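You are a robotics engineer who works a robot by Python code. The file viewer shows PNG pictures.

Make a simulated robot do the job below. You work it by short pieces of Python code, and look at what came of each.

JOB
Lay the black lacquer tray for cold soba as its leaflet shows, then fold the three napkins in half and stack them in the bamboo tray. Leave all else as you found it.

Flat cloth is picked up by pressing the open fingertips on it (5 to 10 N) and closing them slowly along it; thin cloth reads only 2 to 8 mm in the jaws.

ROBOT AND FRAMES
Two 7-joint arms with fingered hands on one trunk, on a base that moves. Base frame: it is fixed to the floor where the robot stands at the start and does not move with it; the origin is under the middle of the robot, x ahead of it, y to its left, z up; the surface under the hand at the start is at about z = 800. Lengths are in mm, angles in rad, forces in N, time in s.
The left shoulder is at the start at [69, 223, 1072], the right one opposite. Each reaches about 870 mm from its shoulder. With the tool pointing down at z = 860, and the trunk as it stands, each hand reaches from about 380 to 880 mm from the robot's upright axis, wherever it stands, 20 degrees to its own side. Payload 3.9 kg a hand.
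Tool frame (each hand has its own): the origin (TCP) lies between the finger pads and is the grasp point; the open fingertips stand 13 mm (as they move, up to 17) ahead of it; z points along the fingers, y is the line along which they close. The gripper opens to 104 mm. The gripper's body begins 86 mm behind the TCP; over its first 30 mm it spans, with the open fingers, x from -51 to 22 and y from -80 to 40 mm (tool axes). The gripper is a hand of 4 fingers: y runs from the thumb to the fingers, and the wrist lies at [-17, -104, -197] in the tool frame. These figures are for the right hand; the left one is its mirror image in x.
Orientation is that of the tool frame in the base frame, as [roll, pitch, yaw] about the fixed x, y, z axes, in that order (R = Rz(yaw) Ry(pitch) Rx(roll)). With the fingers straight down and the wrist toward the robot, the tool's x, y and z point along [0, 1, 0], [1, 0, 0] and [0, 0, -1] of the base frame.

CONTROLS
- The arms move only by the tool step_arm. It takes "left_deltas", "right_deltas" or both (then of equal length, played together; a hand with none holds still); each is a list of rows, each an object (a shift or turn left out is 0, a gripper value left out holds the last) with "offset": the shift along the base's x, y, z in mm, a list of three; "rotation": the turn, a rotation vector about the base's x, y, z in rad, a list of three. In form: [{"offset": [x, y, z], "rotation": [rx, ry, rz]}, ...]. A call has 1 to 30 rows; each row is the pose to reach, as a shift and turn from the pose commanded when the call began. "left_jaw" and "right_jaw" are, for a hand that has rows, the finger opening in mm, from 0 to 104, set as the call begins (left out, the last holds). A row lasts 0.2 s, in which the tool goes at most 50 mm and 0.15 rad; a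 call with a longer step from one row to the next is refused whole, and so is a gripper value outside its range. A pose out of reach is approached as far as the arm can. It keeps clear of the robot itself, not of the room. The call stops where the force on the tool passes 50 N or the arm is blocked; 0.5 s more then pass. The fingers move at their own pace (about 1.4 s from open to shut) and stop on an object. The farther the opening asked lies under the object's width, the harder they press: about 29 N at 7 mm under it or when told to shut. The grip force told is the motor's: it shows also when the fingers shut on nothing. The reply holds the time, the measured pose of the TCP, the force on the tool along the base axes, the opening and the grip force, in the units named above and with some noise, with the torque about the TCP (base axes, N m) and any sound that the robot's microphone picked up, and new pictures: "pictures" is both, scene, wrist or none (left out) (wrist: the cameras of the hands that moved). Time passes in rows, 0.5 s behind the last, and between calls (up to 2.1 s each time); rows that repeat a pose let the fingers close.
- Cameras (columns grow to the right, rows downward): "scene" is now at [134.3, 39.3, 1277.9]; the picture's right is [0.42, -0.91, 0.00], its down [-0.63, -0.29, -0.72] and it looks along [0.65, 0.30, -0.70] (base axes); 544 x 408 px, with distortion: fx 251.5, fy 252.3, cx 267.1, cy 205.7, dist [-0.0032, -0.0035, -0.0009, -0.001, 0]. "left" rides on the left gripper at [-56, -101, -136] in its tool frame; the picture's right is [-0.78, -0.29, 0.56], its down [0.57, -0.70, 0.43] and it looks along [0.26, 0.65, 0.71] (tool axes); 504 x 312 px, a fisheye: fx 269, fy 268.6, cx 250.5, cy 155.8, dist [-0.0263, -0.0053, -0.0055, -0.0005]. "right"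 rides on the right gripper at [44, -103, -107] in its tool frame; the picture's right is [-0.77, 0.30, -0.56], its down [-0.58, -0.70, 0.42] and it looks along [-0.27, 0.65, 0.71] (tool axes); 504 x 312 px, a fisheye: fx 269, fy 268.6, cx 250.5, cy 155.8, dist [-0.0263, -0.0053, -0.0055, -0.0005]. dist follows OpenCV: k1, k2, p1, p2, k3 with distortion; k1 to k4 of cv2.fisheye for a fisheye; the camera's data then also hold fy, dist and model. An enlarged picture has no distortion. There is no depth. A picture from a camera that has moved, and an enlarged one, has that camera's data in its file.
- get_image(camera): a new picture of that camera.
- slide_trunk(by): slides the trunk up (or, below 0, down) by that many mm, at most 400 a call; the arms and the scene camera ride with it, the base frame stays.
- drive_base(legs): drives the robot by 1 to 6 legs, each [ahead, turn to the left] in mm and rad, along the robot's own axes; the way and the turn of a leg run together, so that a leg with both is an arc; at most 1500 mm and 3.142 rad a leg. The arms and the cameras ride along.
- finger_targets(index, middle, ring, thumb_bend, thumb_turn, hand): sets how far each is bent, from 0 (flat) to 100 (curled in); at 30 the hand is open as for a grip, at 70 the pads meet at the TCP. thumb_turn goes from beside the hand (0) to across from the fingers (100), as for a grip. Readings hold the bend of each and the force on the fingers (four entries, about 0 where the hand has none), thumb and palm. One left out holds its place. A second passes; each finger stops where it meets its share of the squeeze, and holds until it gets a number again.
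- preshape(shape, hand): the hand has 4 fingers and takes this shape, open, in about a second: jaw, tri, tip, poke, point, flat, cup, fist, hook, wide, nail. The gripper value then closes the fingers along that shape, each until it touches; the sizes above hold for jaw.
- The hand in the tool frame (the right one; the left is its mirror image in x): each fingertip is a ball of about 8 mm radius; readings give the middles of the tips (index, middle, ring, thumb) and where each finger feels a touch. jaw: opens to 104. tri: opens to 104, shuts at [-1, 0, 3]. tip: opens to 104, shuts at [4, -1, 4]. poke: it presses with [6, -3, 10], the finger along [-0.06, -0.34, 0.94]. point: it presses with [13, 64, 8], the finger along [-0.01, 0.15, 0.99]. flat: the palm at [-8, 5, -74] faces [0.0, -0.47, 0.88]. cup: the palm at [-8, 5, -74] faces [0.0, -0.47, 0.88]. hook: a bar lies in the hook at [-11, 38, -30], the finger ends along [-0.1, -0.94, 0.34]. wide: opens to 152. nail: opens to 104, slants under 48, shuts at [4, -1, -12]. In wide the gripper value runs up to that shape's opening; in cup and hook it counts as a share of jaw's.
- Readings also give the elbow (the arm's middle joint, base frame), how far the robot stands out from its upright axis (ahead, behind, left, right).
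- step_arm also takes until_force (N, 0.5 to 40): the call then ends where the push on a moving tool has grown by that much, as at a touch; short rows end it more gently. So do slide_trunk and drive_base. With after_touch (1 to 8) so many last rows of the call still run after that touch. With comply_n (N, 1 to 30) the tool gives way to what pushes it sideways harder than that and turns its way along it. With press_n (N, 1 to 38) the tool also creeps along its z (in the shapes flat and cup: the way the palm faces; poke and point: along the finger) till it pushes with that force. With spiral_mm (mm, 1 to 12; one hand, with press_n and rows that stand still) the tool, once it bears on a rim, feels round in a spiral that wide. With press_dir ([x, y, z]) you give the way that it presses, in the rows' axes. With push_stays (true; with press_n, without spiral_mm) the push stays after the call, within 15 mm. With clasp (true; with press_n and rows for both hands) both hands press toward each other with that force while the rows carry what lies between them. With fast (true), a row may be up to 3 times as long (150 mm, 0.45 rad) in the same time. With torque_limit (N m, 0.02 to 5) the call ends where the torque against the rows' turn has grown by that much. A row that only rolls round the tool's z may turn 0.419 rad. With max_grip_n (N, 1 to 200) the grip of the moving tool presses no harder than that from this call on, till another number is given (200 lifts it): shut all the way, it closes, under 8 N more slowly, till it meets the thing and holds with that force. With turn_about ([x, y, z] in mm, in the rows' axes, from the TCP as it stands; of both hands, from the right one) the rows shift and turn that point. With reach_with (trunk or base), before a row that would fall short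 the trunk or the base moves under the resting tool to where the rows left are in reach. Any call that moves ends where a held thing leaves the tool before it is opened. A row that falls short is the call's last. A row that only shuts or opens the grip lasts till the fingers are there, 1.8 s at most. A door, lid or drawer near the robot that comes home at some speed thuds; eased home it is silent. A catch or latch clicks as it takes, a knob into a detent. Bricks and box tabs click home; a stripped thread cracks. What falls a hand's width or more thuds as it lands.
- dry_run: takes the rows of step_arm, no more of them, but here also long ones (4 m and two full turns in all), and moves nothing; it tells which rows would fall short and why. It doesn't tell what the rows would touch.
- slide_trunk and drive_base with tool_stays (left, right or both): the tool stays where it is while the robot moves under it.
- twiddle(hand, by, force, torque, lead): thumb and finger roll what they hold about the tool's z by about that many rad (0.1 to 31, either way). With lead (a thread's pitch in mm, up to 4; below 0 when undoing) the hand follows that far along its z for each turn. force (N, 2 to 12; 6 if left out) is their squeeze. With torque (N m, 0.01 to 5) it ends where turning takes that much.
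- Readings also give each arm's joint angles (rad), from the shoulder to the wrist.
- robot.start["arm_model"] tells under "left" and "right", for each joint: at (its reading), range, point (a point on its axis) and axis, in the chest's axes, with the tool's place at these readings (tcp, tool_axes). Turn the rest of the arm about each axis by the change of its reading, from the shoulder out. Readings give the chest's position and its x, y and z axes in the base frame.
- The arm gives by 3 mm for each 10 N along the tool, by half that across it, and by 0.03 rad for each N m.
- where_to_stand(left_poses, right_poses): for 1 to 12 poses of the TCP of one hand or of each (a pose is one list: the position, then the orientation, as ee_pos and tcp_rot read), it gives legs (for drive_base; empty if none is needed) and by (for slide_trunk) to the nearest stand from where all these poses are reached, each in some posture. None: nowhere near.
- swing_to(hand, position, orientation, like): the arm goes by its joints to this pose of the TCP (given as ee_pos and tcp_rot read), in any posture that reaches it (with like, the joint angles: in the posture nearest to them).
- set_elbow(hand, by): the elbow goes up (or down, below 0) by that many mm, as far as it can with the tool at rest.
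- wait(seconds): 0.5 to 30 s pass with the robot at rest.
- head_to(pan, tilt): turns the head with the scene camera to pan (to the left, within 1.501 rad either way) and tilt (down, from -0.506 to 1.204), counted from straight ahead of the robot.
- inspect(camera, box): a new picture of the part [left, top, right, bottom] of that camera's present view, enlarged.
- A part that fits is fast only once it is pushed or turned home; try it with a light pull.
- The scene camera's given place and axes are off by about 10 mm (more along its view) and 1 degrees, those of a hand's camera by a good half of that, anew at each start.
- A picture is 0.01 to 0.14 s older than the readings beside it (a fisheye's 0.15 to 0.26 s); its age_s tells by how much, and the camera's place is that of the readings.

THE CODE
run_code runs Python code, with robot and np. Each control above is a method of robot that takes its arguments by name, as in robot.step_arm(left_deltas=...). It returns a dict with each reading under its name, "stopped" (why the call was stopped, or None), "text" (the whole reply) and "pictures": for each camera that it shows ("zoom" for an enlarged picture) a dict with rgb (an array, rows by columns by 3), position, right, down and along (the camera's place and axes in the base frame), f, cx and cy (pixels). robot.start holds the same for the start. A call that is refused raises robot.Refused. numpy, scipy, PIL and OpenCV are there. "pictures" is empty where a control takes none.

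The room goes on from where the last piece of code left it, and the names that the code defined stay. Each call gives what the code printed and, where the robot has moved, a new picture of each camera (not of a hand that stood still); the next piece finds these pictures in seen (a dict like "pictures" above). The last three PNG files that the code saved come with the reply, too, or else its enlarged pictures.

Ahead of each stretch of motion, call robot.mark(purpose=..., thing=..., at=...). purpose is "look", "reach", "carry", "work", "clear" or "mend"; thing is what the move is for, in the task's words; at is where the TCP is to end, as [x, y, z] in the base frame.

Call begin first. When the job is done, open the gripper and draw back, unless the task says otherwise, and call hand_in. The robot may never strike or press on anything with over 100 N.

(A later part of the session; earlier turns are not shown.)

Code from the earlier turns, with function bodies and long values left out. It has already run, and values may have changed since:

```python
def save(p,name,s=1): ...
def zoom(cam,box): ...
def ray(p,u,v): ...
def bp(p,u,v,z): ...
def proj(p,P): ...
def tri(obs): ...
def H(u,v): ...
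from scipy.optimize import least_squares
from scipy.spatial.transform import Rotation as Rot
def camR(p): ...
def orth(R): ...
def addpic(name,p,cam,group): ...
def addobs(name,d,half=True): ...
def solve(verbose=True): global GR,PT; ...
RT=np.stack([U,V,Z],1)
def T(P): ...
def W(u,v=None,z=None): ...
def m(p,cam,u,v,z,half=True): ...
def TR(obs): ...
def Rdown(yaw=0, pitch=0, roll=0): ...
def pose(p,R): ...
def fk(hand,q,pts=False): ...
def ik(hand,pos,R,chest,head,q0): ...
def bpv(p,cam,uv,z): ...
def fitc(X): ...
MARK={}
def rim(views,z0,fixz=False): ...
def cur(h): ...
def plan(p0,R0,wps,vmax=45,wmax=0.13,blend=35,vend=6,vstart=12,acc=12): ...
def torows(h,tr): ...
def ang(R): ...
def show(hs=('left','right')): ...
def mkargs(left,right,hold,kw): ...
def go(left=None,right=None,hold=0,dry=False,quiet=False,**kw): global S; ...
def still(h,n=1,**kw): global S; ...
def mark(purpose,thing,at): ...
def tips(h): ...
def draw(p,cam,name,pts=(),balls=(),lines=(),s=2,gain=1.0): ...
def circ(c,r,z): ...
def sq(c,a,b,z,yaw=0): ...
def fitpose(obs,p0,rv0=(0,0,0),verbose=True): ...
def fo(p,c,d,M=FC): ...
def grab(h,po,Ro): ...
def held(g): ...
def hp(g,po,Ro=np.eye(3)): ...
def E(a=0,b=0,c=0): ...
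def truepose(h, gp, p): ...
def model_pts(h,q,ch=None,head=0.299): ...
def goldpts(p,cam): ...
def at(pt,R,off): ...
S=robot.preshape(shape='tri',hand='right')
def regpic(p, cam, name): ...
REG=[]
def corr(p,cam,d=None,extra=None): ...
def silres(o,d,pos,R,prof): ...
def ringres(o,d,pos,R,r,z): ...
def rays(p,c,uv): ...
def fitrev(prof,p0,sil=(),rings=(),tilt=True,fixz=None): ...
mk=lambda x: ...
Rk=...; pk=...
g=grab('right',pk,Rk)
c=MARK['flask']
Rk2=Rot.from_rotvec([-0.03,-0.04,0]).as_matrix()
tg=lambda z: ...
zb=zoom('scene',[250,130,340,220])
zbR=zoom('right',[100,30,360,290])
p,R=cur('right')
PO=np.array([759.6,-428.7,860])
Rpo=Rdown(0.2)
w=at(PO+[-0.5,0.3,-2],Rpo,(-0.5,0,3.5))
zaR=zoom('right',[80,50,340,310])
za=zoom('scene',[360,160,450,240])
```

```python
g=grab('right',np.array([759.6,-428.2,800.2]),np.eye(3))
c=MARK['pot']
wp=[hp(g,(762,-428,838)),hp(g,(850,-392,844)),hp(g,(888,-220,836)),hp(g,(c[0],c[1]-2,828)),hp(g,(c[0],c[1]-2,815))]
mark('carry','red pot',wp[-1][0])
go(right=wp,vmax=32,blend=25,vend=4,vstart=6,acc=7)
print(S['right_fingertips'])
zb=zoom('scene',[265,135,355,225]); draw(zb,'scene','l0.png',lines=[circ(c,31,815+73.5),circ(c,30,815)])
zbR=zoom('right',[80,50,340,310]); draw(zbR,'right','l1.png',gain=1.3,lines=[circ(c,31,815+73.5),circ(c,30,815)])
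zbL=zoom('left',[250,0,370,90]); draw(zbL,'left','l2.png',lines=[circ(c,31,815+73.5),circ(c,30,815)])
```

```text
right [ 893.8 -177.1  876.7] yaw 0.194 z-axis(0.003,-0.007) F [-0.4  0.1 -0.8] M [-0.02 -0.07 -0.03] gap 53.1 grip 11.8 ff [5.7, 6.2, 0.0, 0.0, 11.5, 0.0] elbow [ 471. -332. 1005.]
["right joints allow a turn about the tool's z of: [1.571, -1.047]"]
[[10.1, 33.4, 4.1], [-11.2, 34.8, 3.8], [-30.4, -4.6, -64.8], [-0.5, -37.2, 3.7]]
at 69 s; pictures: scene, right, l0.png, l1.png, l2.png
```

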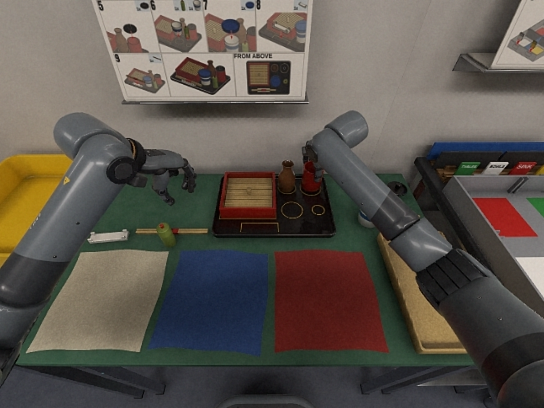

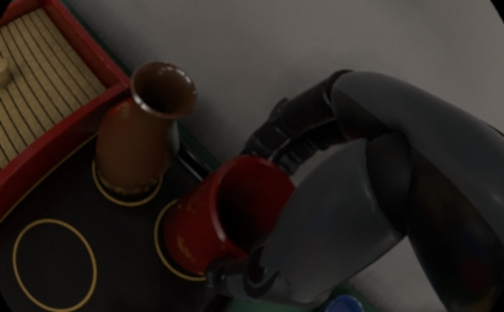

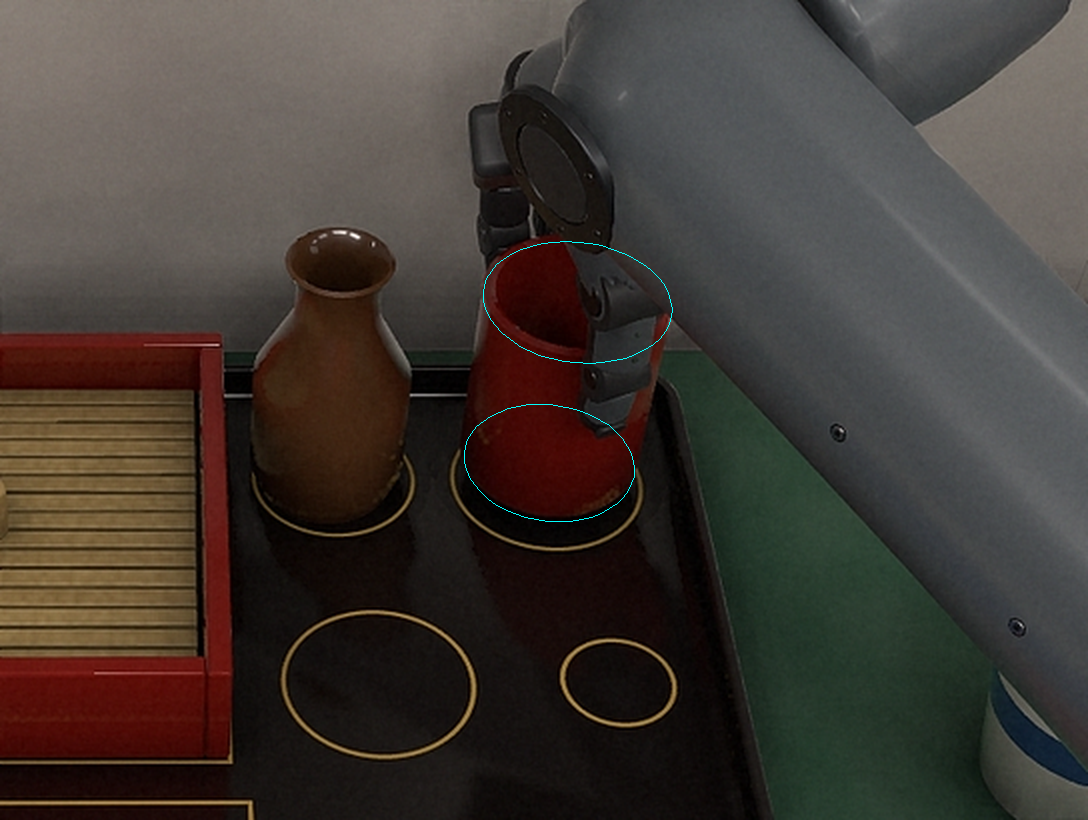

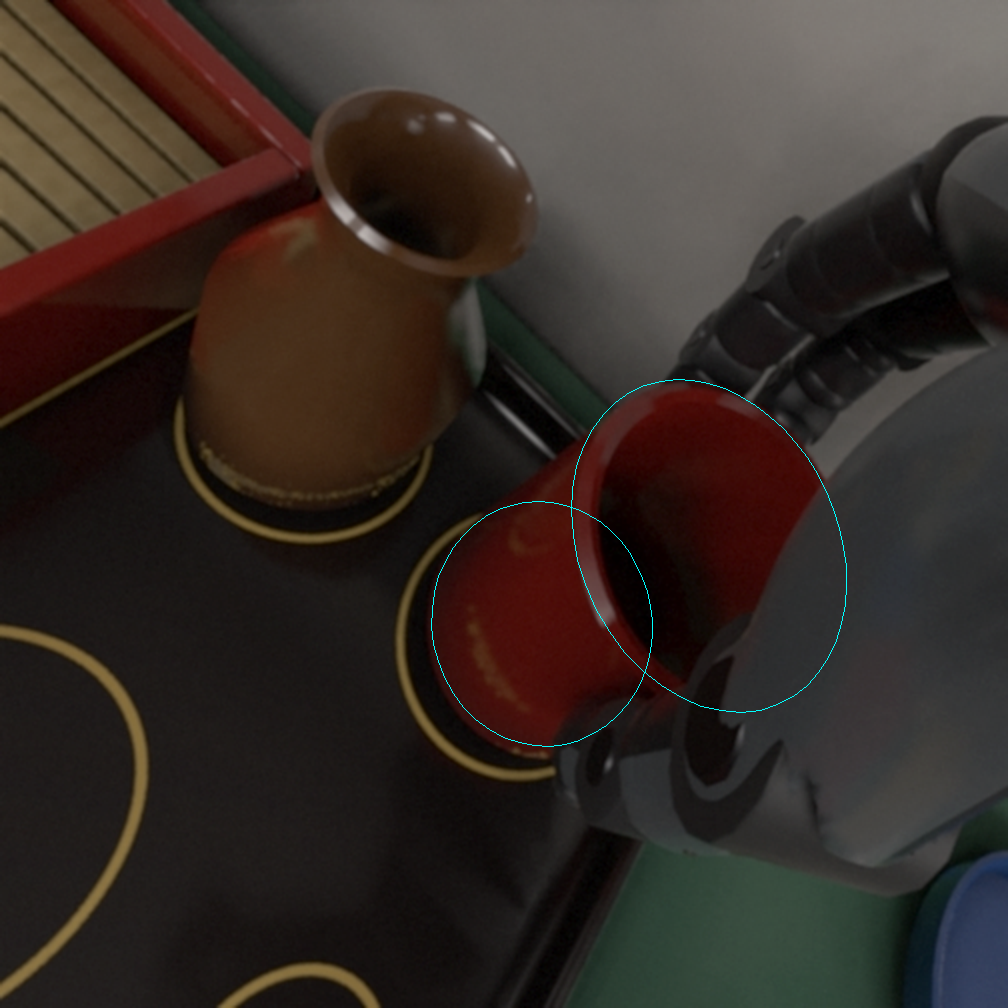

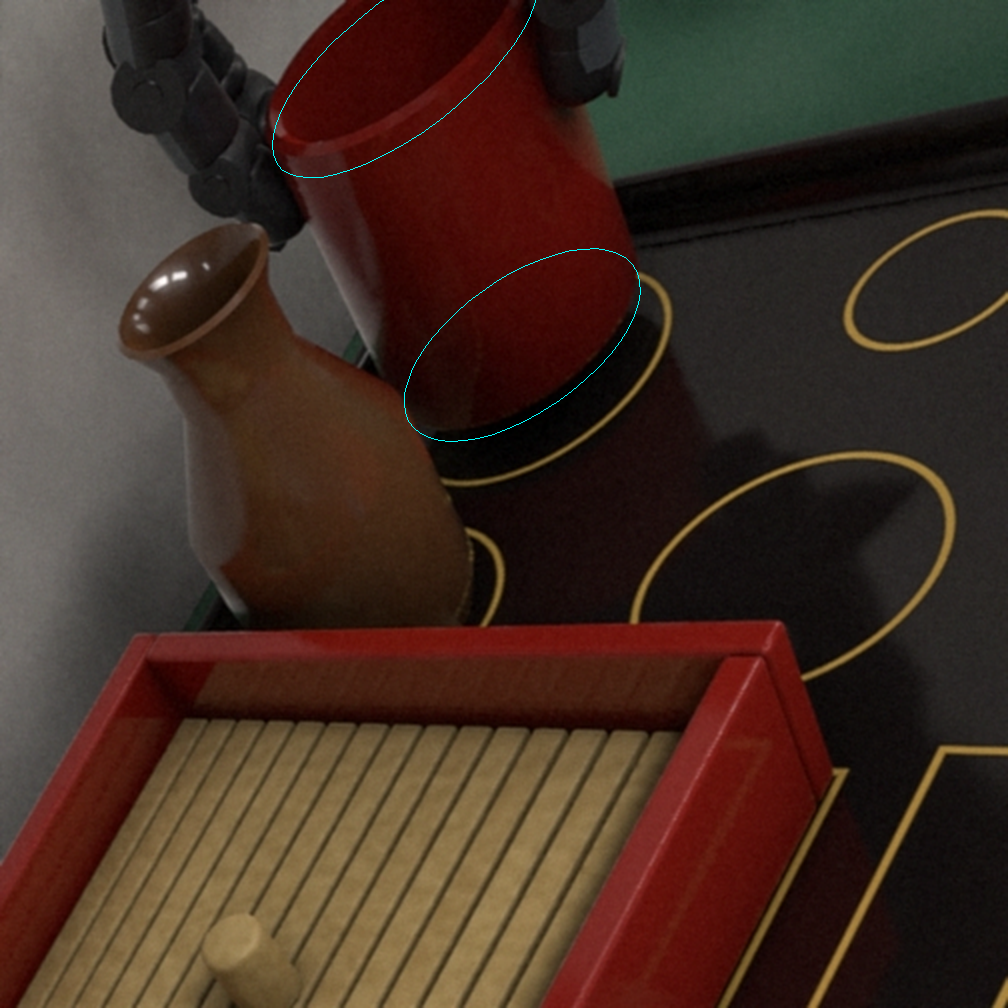

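```python
p,R=cur('right')
mark('carry','red pot',p+[0,0,-11])
go(right=[(p+[-0.3,0,-18],None)],vmax=3,vstart=3,vend=3,until_force=3)
zb=zoom('scene',[265,135,355,225]); draw(zb,'scene','l0.png',lines=[circ(c,31,805.5+73.5),circ(c,30,805.5)])
zbR=zoom('right',[80,50,340,310]); draw(zbR,'right','l1.png',gain=1.3)
```

```text
STOPPED: stopped in row 7 (right hand): the force on the tool changed by as much as was asked; the commanded pose now lies on the row's line, as far along as the tool got
right [ 893.5 -177.4  865.1] yaw 0.196 z-axis(0.003,-0.007) F [-0.1 -0.3  0.9] M [0.01 0.04 0.02] gap 52.9 grip 12.0 ff [5.7, 6.6, 0.0, 0.0, 11.6, 0.0] elbow [ 470. -330. 1001.]
["right joints allow a turn about the tool's z of: [1.571, -1.047]", "stopped in row 7 (right hand): the force on the tool changed by as much as was asked; the commanded pose now lies on the row's line, as far along as the tool got"]
at 71 s; pictures: scene, right, l0.png, l1.png
```

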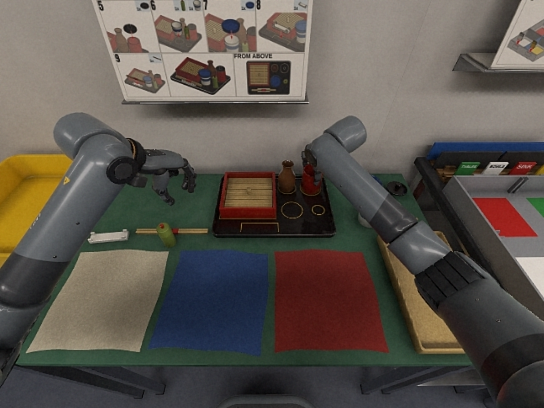

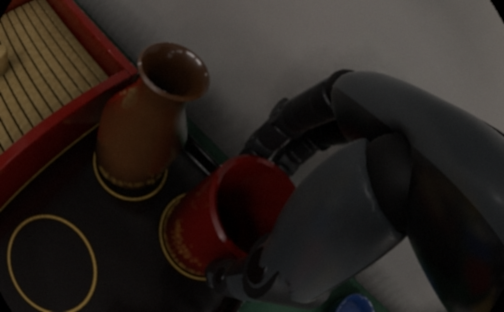

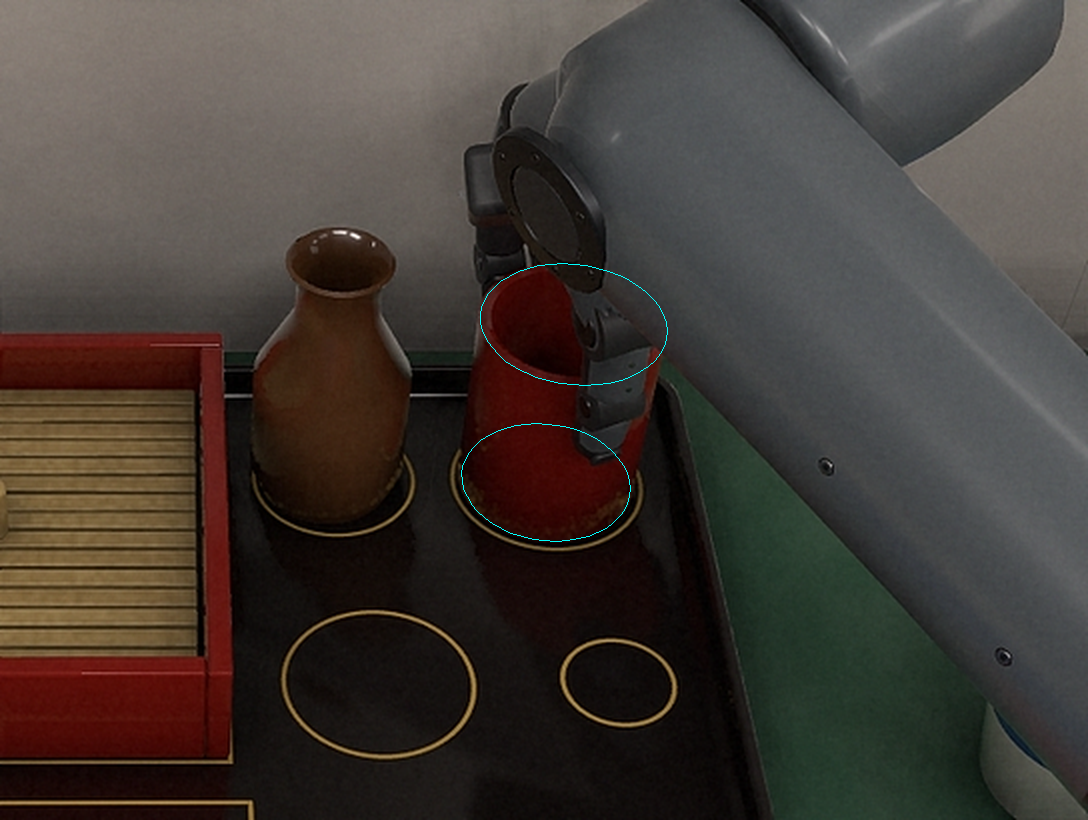

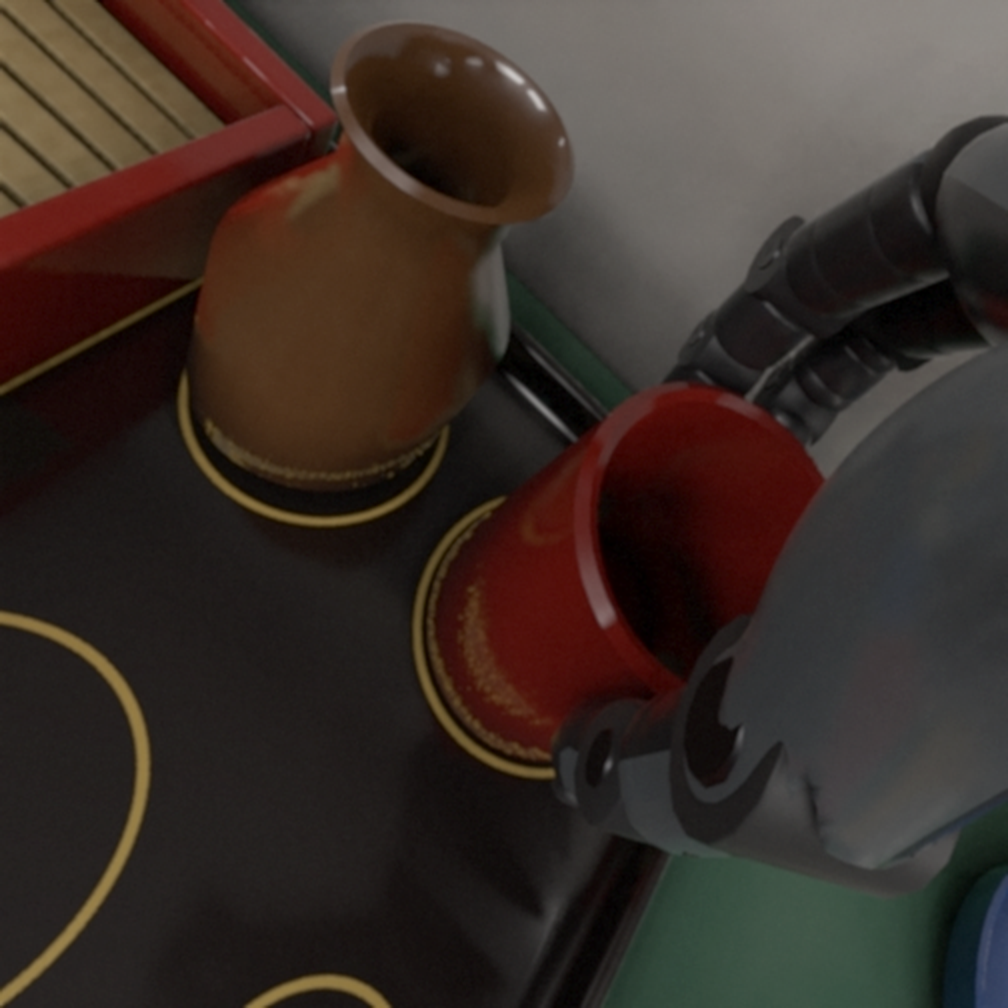

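```python
p,R=cur('right')
mark('clear','red pot',p+[0,0,38])
still('right',1,right_jaw=76)
LI=np.array([885,-455,821.5]); Rli=Rdown(0.05)
w=at(LI+[0,0,38],Rli,(-0.5,-1.5,3.5))
go(right=[(p+[0,0,42],None),((880,-240,910),None)],quiet=True,blend=12,vend=25)
mark('reach','black lid',w)
go(right=[(w+[-2,20,25],Rli),(w,Rli)],right_jaw=40,vstart=25,blend=18)
print(tips('right'))
za=zoom('scene',[265,135,355,225]); draw(za,'scene','l0.png',lines=[circ(MARK['pot'],31,805.5+73.5)])
zaR=zoom('right',[130,90,340,300]); draw(zaR,'right','l1.png',[],tips('right'),[circ(LI,8.4,827.8),circ(LI,32.2,809)],gain=1.6)
zaL=zoom('left',[250,0,370,90]); draw(zaL,'left','l2.png')
```

```text
right [ 893.7 -177.5  864.6] yaw 0.196 z-axis(0.003,-0.007) F [-0.  -0.1  0. ] M [0. 0. 0.] gap 76.4 grip 0.1 ff [0.0, 0.1, 0.0, 0.1, 0.0, 0.0] elbow [ 470. -330. 1001.]
["right joints allow a turn about the tool's z of: [1.571, -1.047]"]
right [ 886.3 -453.9  862.3] yaw 0.052 z-axis(-0.004,0.005) F [0. 0. 0.] M [-0.   -0.01 -0.01] gap 39.3 grip 0.0 ff [0.0, 0.0, 0.1, 0.1, 0.1, 0.0] elbow [ 438. -415. 1029.]
["right joints allow a turn about the tool's z of: [1.571, -0.524]"]
[[ 914.1 -443.2  858.3]
 [ 914.3 -463.5  857.7]
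 [ 880.5 -484.8  915.8]
 [ 858.  -455.2  858.7]]
at 76 s; pictures: scene, right, l0.png, l1.png, l2.png
```

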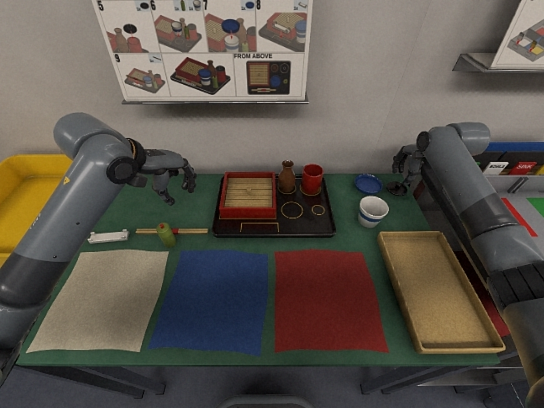

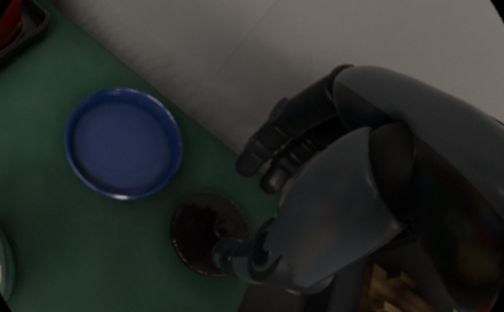

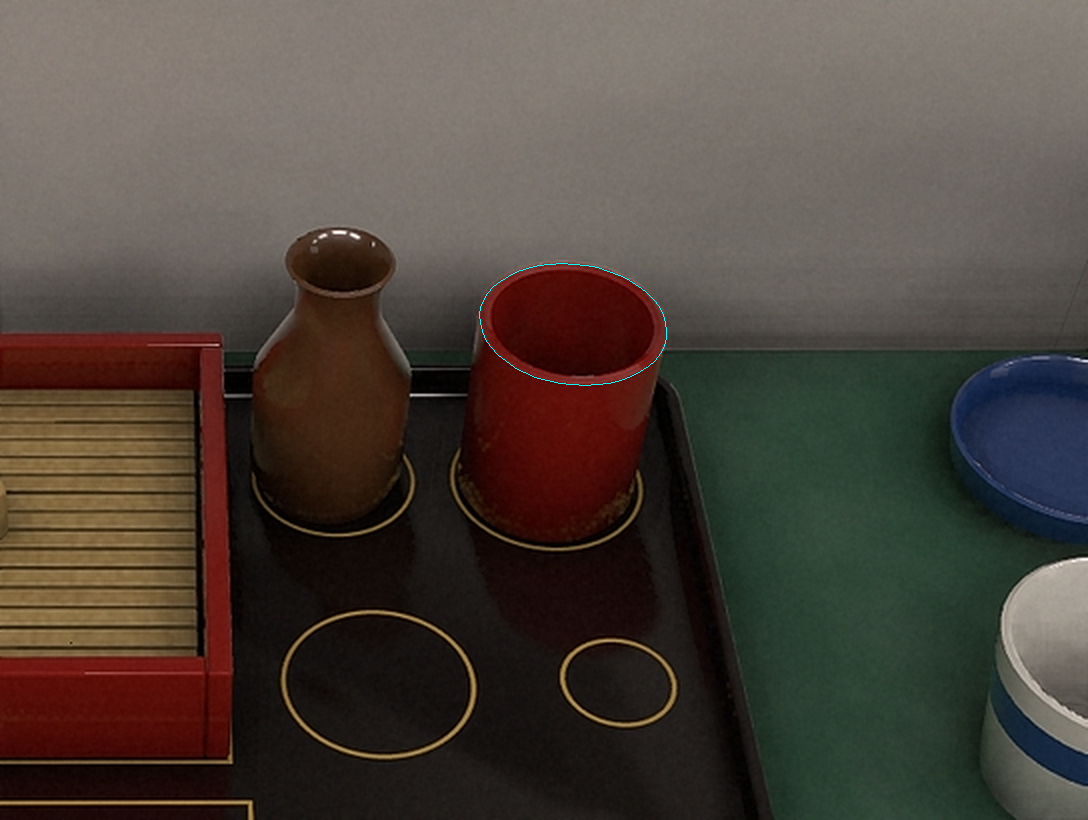

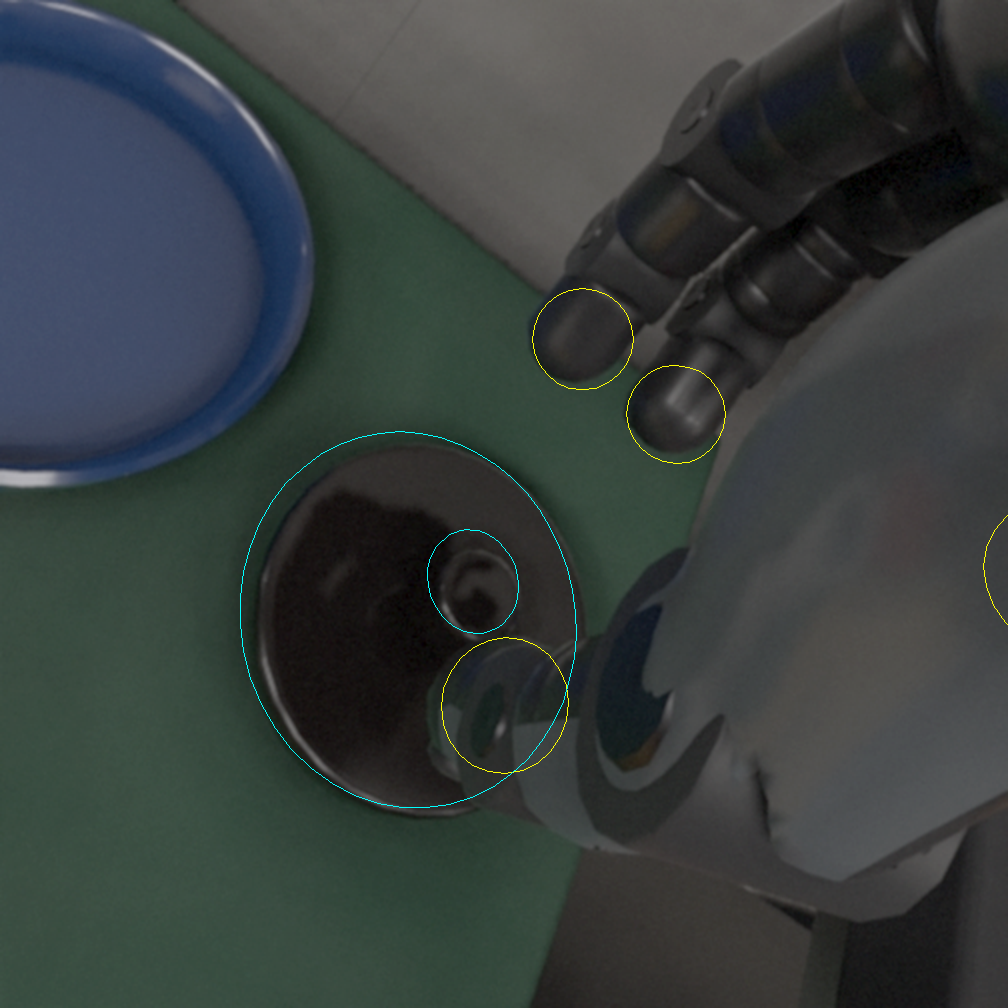

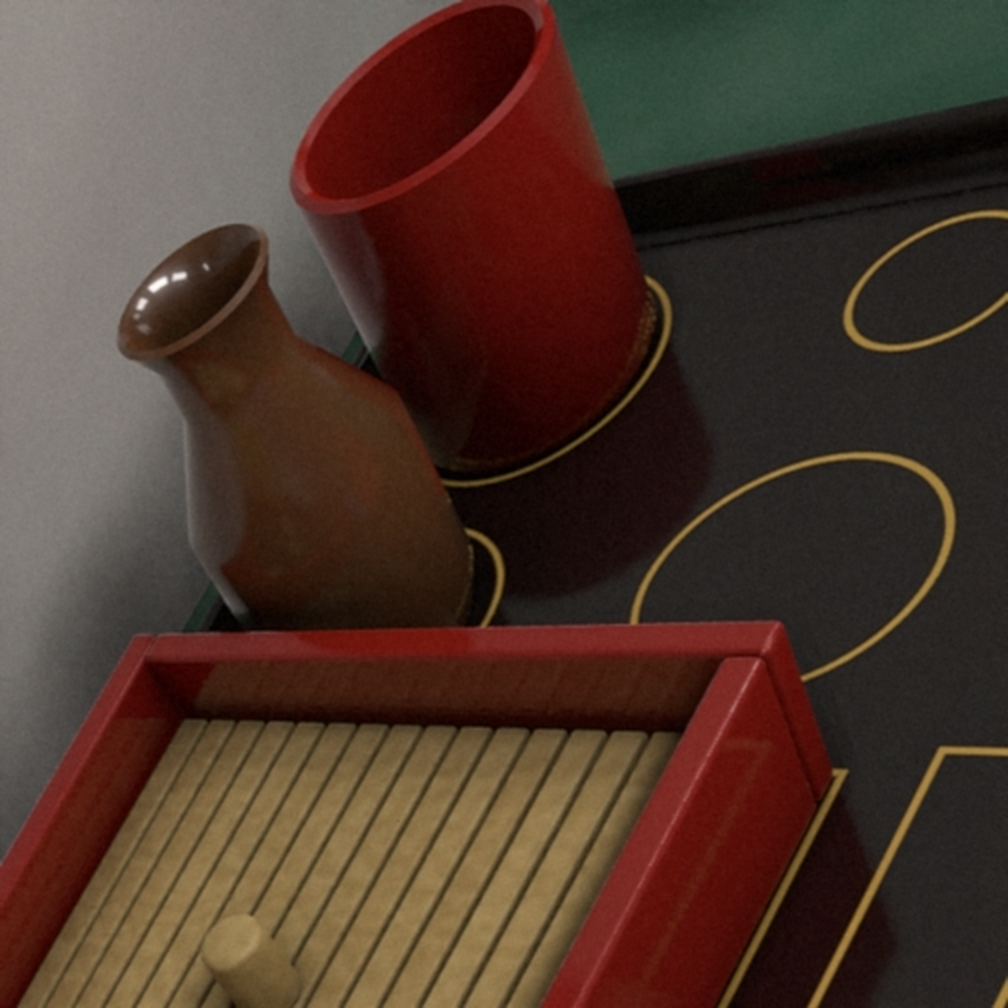

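```python
lc,_=rim([(zaR,'right',[(420,445),(335,462),(280,520),(258,610),(275,700),(330,780),(420,817),(520,485),(565,550),(581,610)])],809,True); print(lc, m(zaR,'right',481,594,827.8))
w=at((lc[0],lc[1],821.3),Rli,(-0.5,-1.5,3.5))
mark('reach','black lid',w)
go(right=[(w,Rli)],vmax=12,vend=4)
still('right',2,right_jaw=0,max_grip_n=10)
print(S['right_fingertips'])
zaR=zoom('right',[130,90,340,300]); draw(zaR,'right','l1.png',gain=1.6)
za=zoom('scene',[365,160,425,210]); draw(za,'scene','l0.png',gain=1.3)
```

```text
[ 884.8 -457.6   31.8  809. ] [ 883.8 -457.1  827.8]
right [ 885.9 -457.4  825. ] yaw 0.046 z-axis(0.002,-0.003) F [-0.1 -0.5  0.1] M [0.06 0.   0.04] gap 39.6 grip 0.1 ff [0.0, 0.0, 0.1, 0.0, 0.0, 0.1] elbow [ 438. -407. 1020.]
["right joints allow a turn about the tool's z of: [1.396, -0.524]"]
right [ 885.9 -457.1  824.9] yaw 0.047 z-axis(0.001,-0.003) F [-0.  -0.1  0.1] M [ 0.01 -0.01  0.  ] gap 7.6 grip 7.7 ff [2.8, 3.7, 0.0, 0.1, 6.2, 0.0] elbow [ 438. -407. 1020.]
["right joints allow a turn about the tool's z of: [1.396, -0.524]"]
[[6.9, 4.8, 3.0], [-10.9, 5.8, 3.0], [-30.0, -7.3, -57.7], [-0.1, -19.0, 2.4]]
at 79 s; pictures: scene, right, l1.png, l0.png
```

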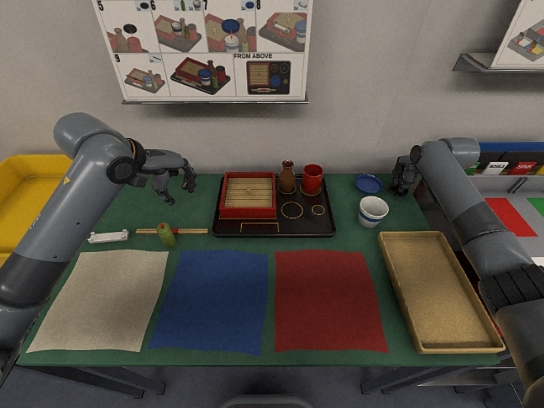

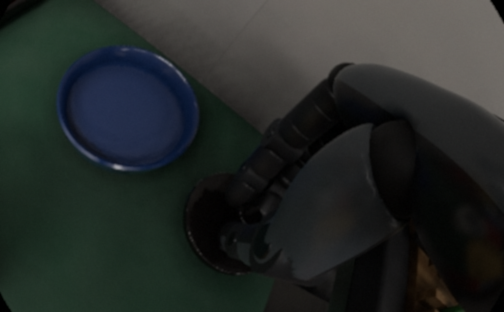

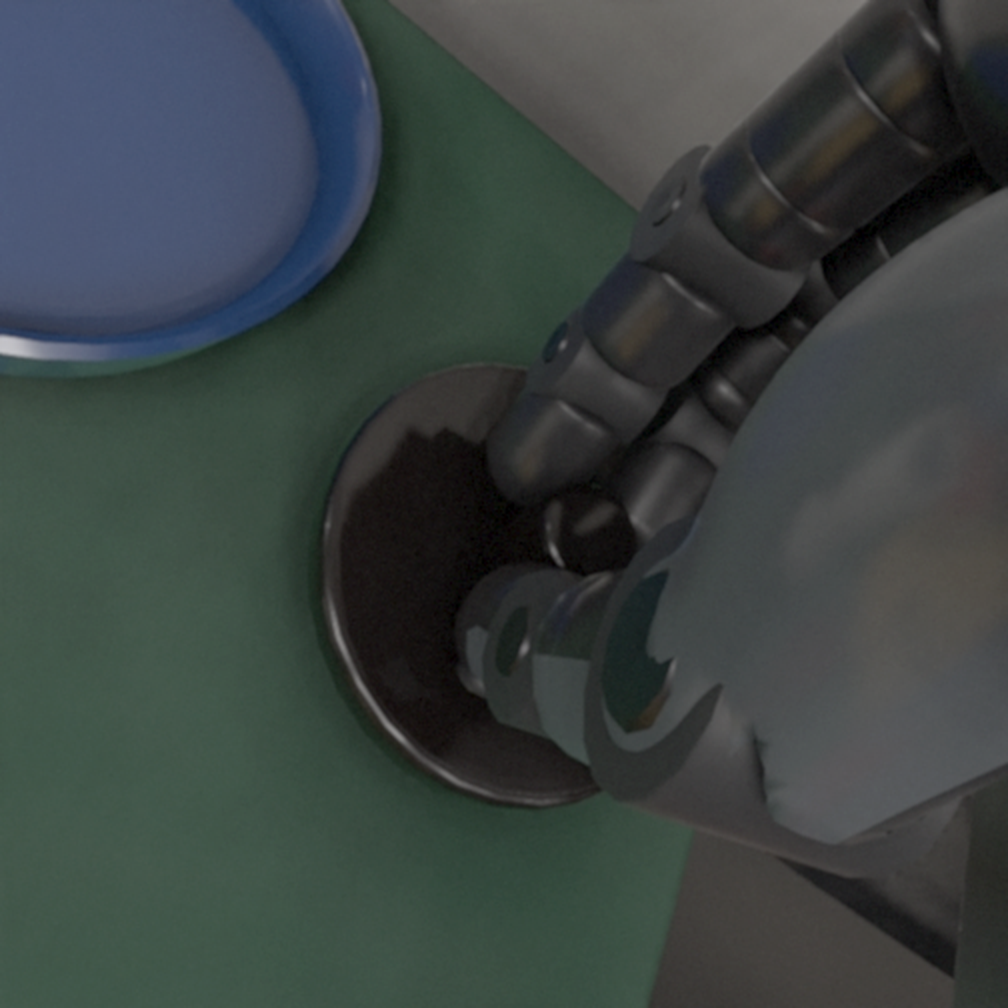

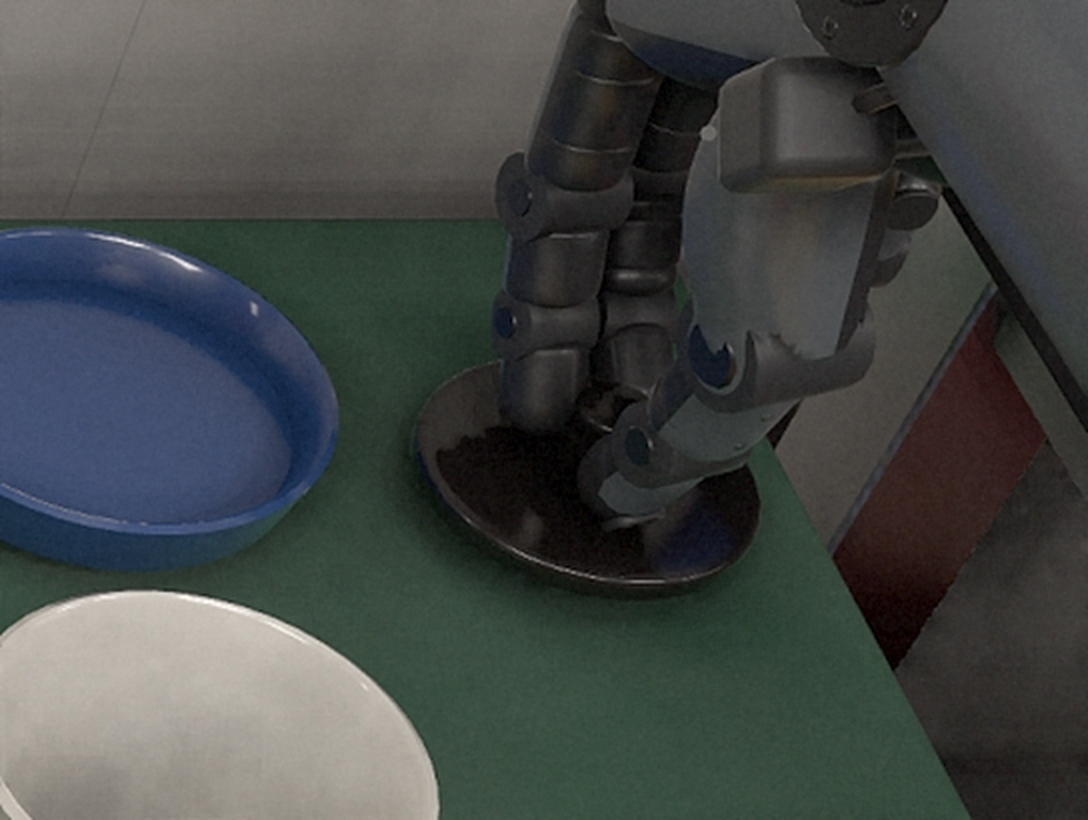

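```python
regpic(zb,'scene','zb')
pc,_=rim([(zb,'scene',[(481,315),(500,280),(560,264),(630,280),(666,330),(645,368),(585,385),(520,366)])],879,True)
g=grab('right',np.array([882.5,-457.6,800.2]),np.eye(3))
c=MARK['pot']; Ry=E(0,0,0.3)
wp=[hp(g,(882,-450,845)),hp(g,(888,-270,902),E(0,0,0.25)),hp(g,(c[0],c[1]-1,900),Ry),hp(g,(c[0],c[1]-1,886),Ry)]
mark('carry','black lid',wp[-1][0])
go(right=wp,vmax=36,blend=25,vend=4,vstart=6,acc=8)
print(S['right_fingertips'])
zb=zoom('scene',[280,140,350,205]); draw(zb,'scene','l0.png',gain=1.4)
zbR=zoom('right',[130,90,340,300]); draw(zbR,'right','l1.png',gain=1.6)
zbL=zoom('left',[265,0,345,60]); draw(zbL,'left','l2.png',gain=1.4)
```

```text
zb 1622 [-0.1 -0.3  0. ] [-0.    -0.     0.001] med 0.35
right [ 898.7 -175.9  910.5] yaw 0.346 z-axis(-0.000,-0.003) F [ 0.   0.  -0.2] M [0. 0. 0.] gap 6.4 grip 10.1 ff [4.2, 5.3, 0.0, 0.0, 8.3, 0.0] elbow [ 484. -335. 1022.]
["right joints allow a turn about the tool's z of: [1.745, -1.047]"]
[[7.5, 3.7, 3.6], [-10.9, 4.0, 3.0], [-29.7, -4.9, -64.0], [-0.1, -19.7, 2.0]]
at 82 s; pictures: scene, right, l0.png, l1.png, l2.png
```

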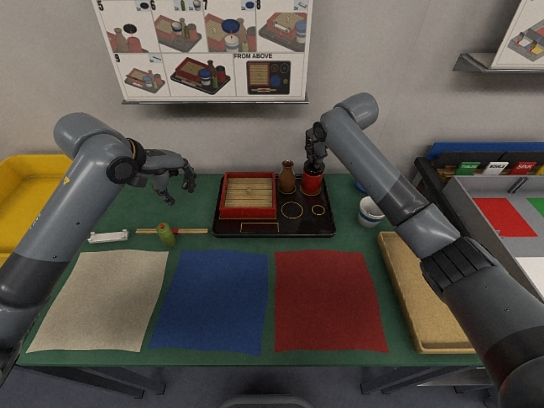

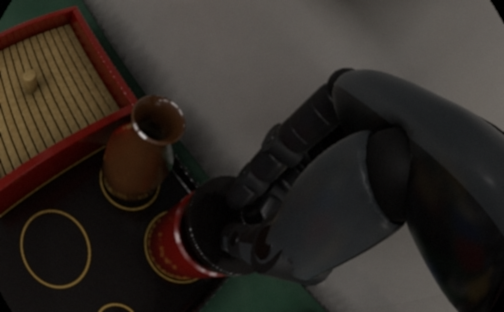

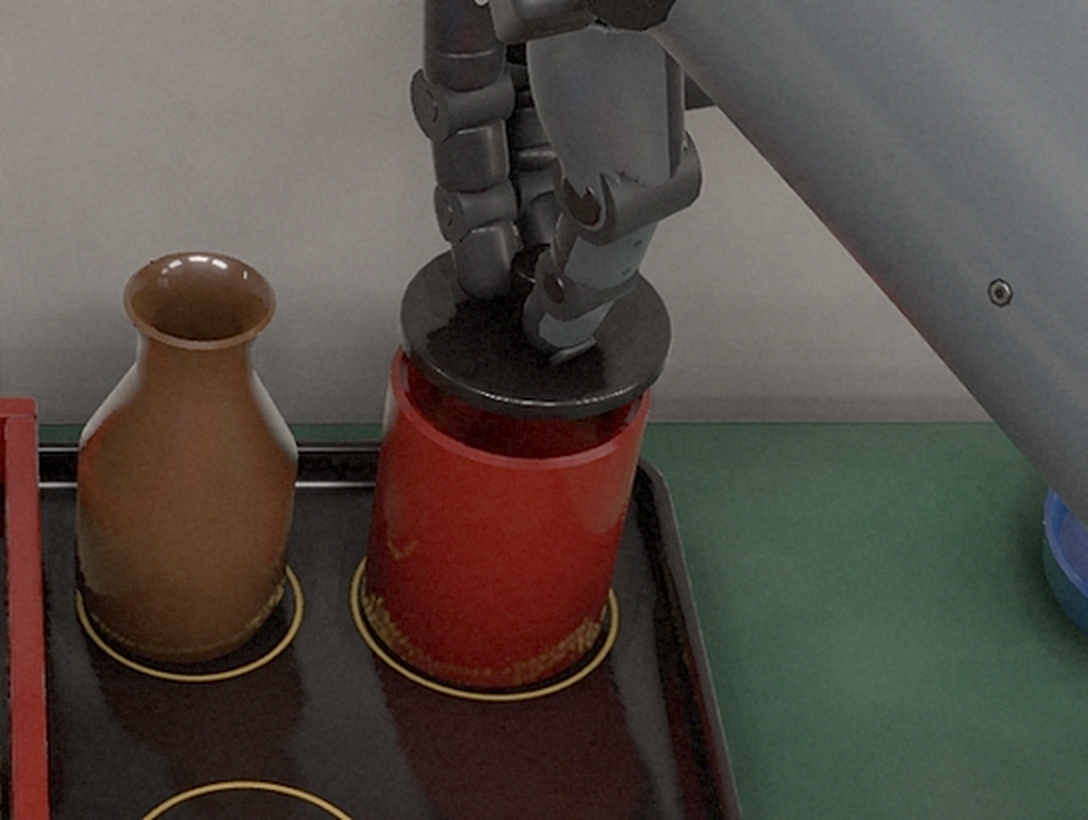

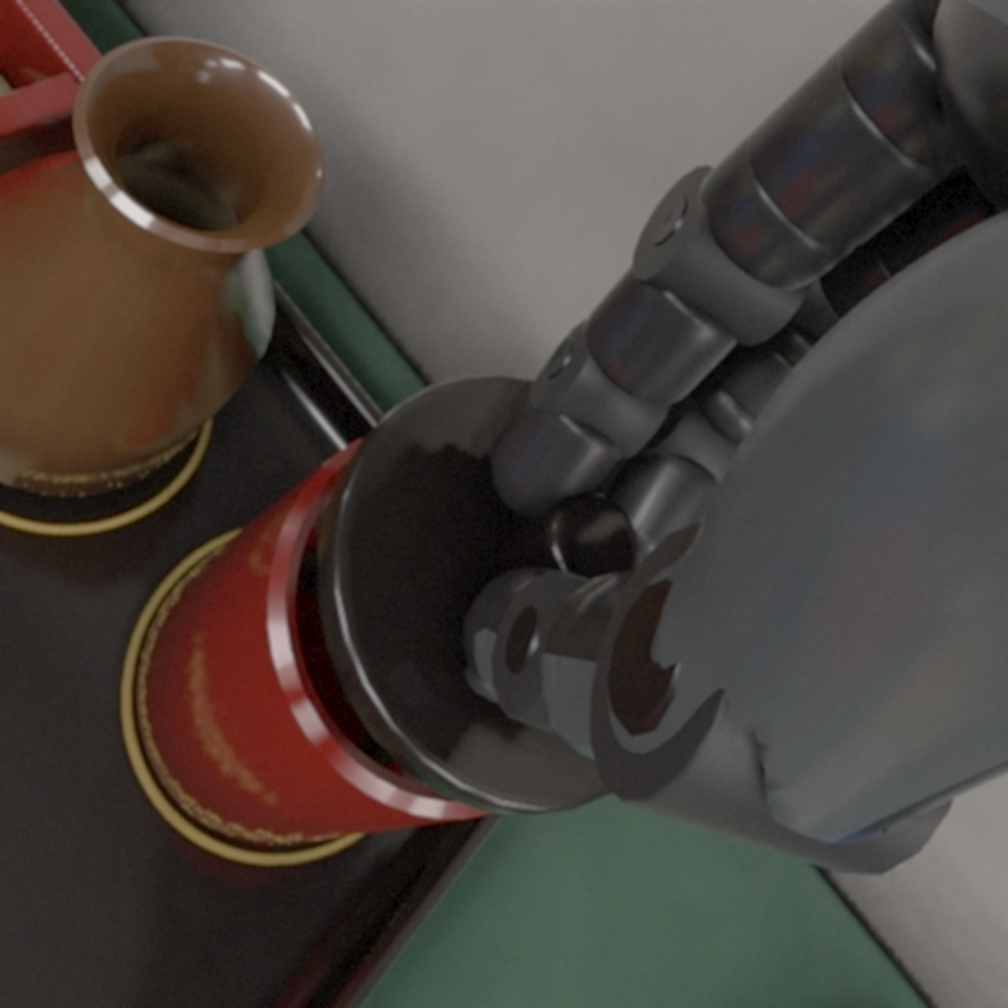

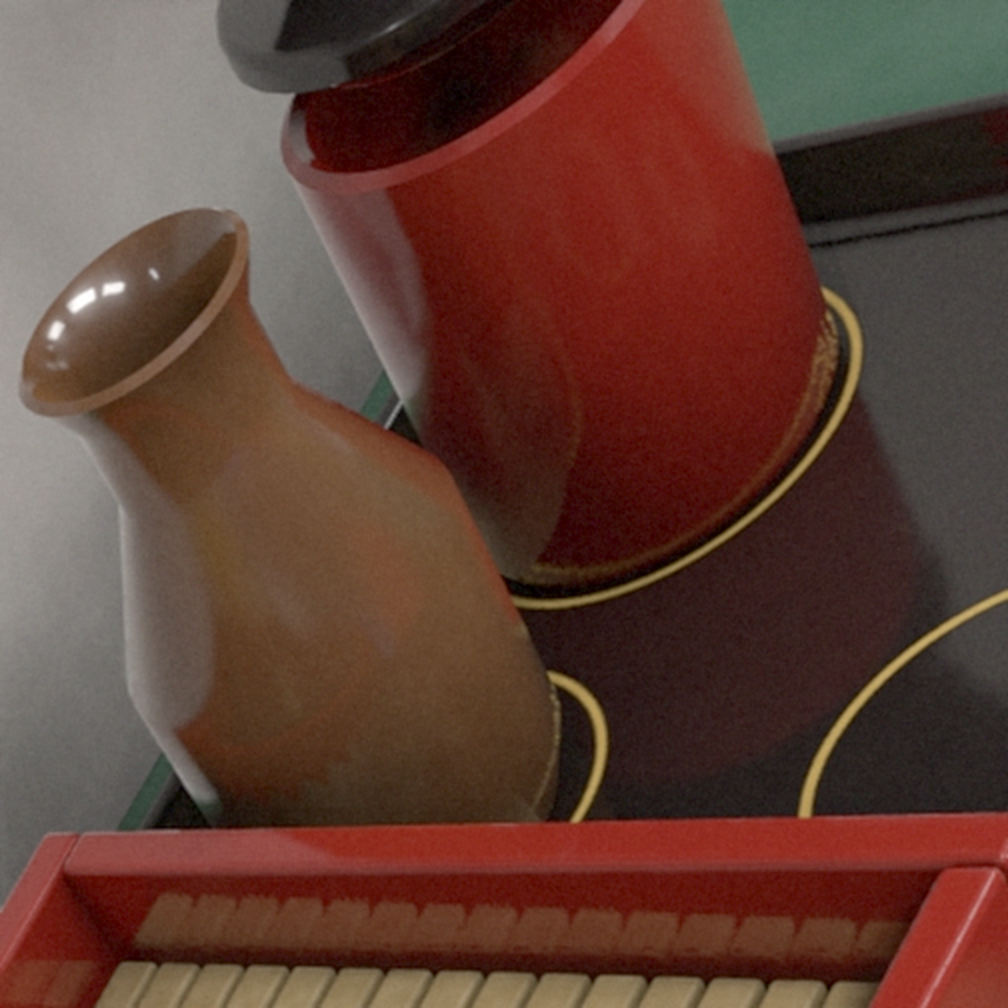

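```python
def tie(p,cam,uv,r,z,c):
    # shift this picture so that a known circle lies at c
    REG[:]=[(a,e) for a,e in REG if a is not p]
    X=bpv(p,cam,[H(*a) for a in uv],z)
    s=least_squares(lambda x:np.linalg.norm(X[:,:2]-x,axis=1)-r,np.array(c,float)); d=np.array(c)-s.x
    REG.append((p,np.r_[W(d[0],d[1],0),0,0,0])); print(cam,'shift',d.round(1),np.abs(s.fun).max().round(1))
c=MARK['pot']
tie(zb,'scene',[(398,350),(391,378),(410,420),(460,454),(530,470),(590,463),(635,434),(650,395)],31,879,c)
tie(zbR,'right',[(362,440),(300,490),(272,560),(268,630),(290,710),(335,772),(400,812),(460,821)],31,879,c)
tie(zbL,'left',[(294,98),(281,140),(295,178),(345,194),(420,177),(520,125),(600,57),(640,5)],31,879,c)
pl_,Rl_=fitrev([(32,0),(32,1)],(895,-177,897),rings=[(zb,'scene',[(448,250),(412,278),(401,312),(420,358),(470,390),(540,405),(610,399),(657,372),(673,332),(660,295)],32,0),(zbR,'right',[(490,376),(430,385),(375,430),(340,500),(333,580),(350,660),(395,740),(460,793),(530,810),(590,800)],32,0),(zbL,'left',[(219,10),(225,35),(260,62),(330,57),(400,28),(445,2)],32,0)])
print(c,held(g)[0])
```

```text
scene shift [-0.3 -0.2] 0.3
right shift [3.6 0.9] 0.4
left shift [-0.2  0.9] 0.5
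pos [ 896.3 -178.1  897.8] tilt [0.027 0.007] res 0.5 1.9
[ 894.453 -176.512] [ 895.475 -177.449  885.807]
at 82 s; pictures: none, as the robot has not moved
```

```python
p,R=cur('right'); d=np.array([-1.6,1.3,0]); R2=RT@Rot.from_rotvec([-0.02,-0.005,0]).as_matrix()@RT.T@R
mark('carry','black lid',p+d+[0,0,-15])
go(right=[(p+d+[0,0.3,-4],R2),(p+d+[0,0.3,-22],R2)],vmax=2.5,vstart=2.5,vend=2.5,blend=1,until_force=2.5)
zb=zoom('scene',[280,140,350,205]); draw(zb,'scene','l0.png',gain=1.4)
zbR=zoom('right',[130,90,340,300]); draw(zbR,'right','l1.png',gain=1.6)
zbL=zoom('left',[265,0,345,60]); draw(zbL,'left','l2.png',gain=1.4)
```

```text
STOPPED: stopped in row 9 (right hand): the force on the tool changed by as much as was asked; the commanded pose now lies on the row's line, as far along as the tool got
right [ 896.7 -174.1  896.7] yaw 0.346 z-axis(0.007,-0.022) F [0.1 0.2 0.2] M [ 0.02 -0.01 -0.01] gap 6.7 grip 10.0 ff [4.5, 5.3, 0.0, 0.0, 8.9, 0.0] elbow [ 480. -335. 1016.]
["right joints allow a turn about the tool's z of: [1.745, -1.047]", "stopped in row 9 (right hand): the force on the tool changed by as much as was asked; the commanded pose now lies on the row's line, as far along as the tool got"]
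at 85 s; pictures: scene, right, l0.png, l1.png, l2.png
```

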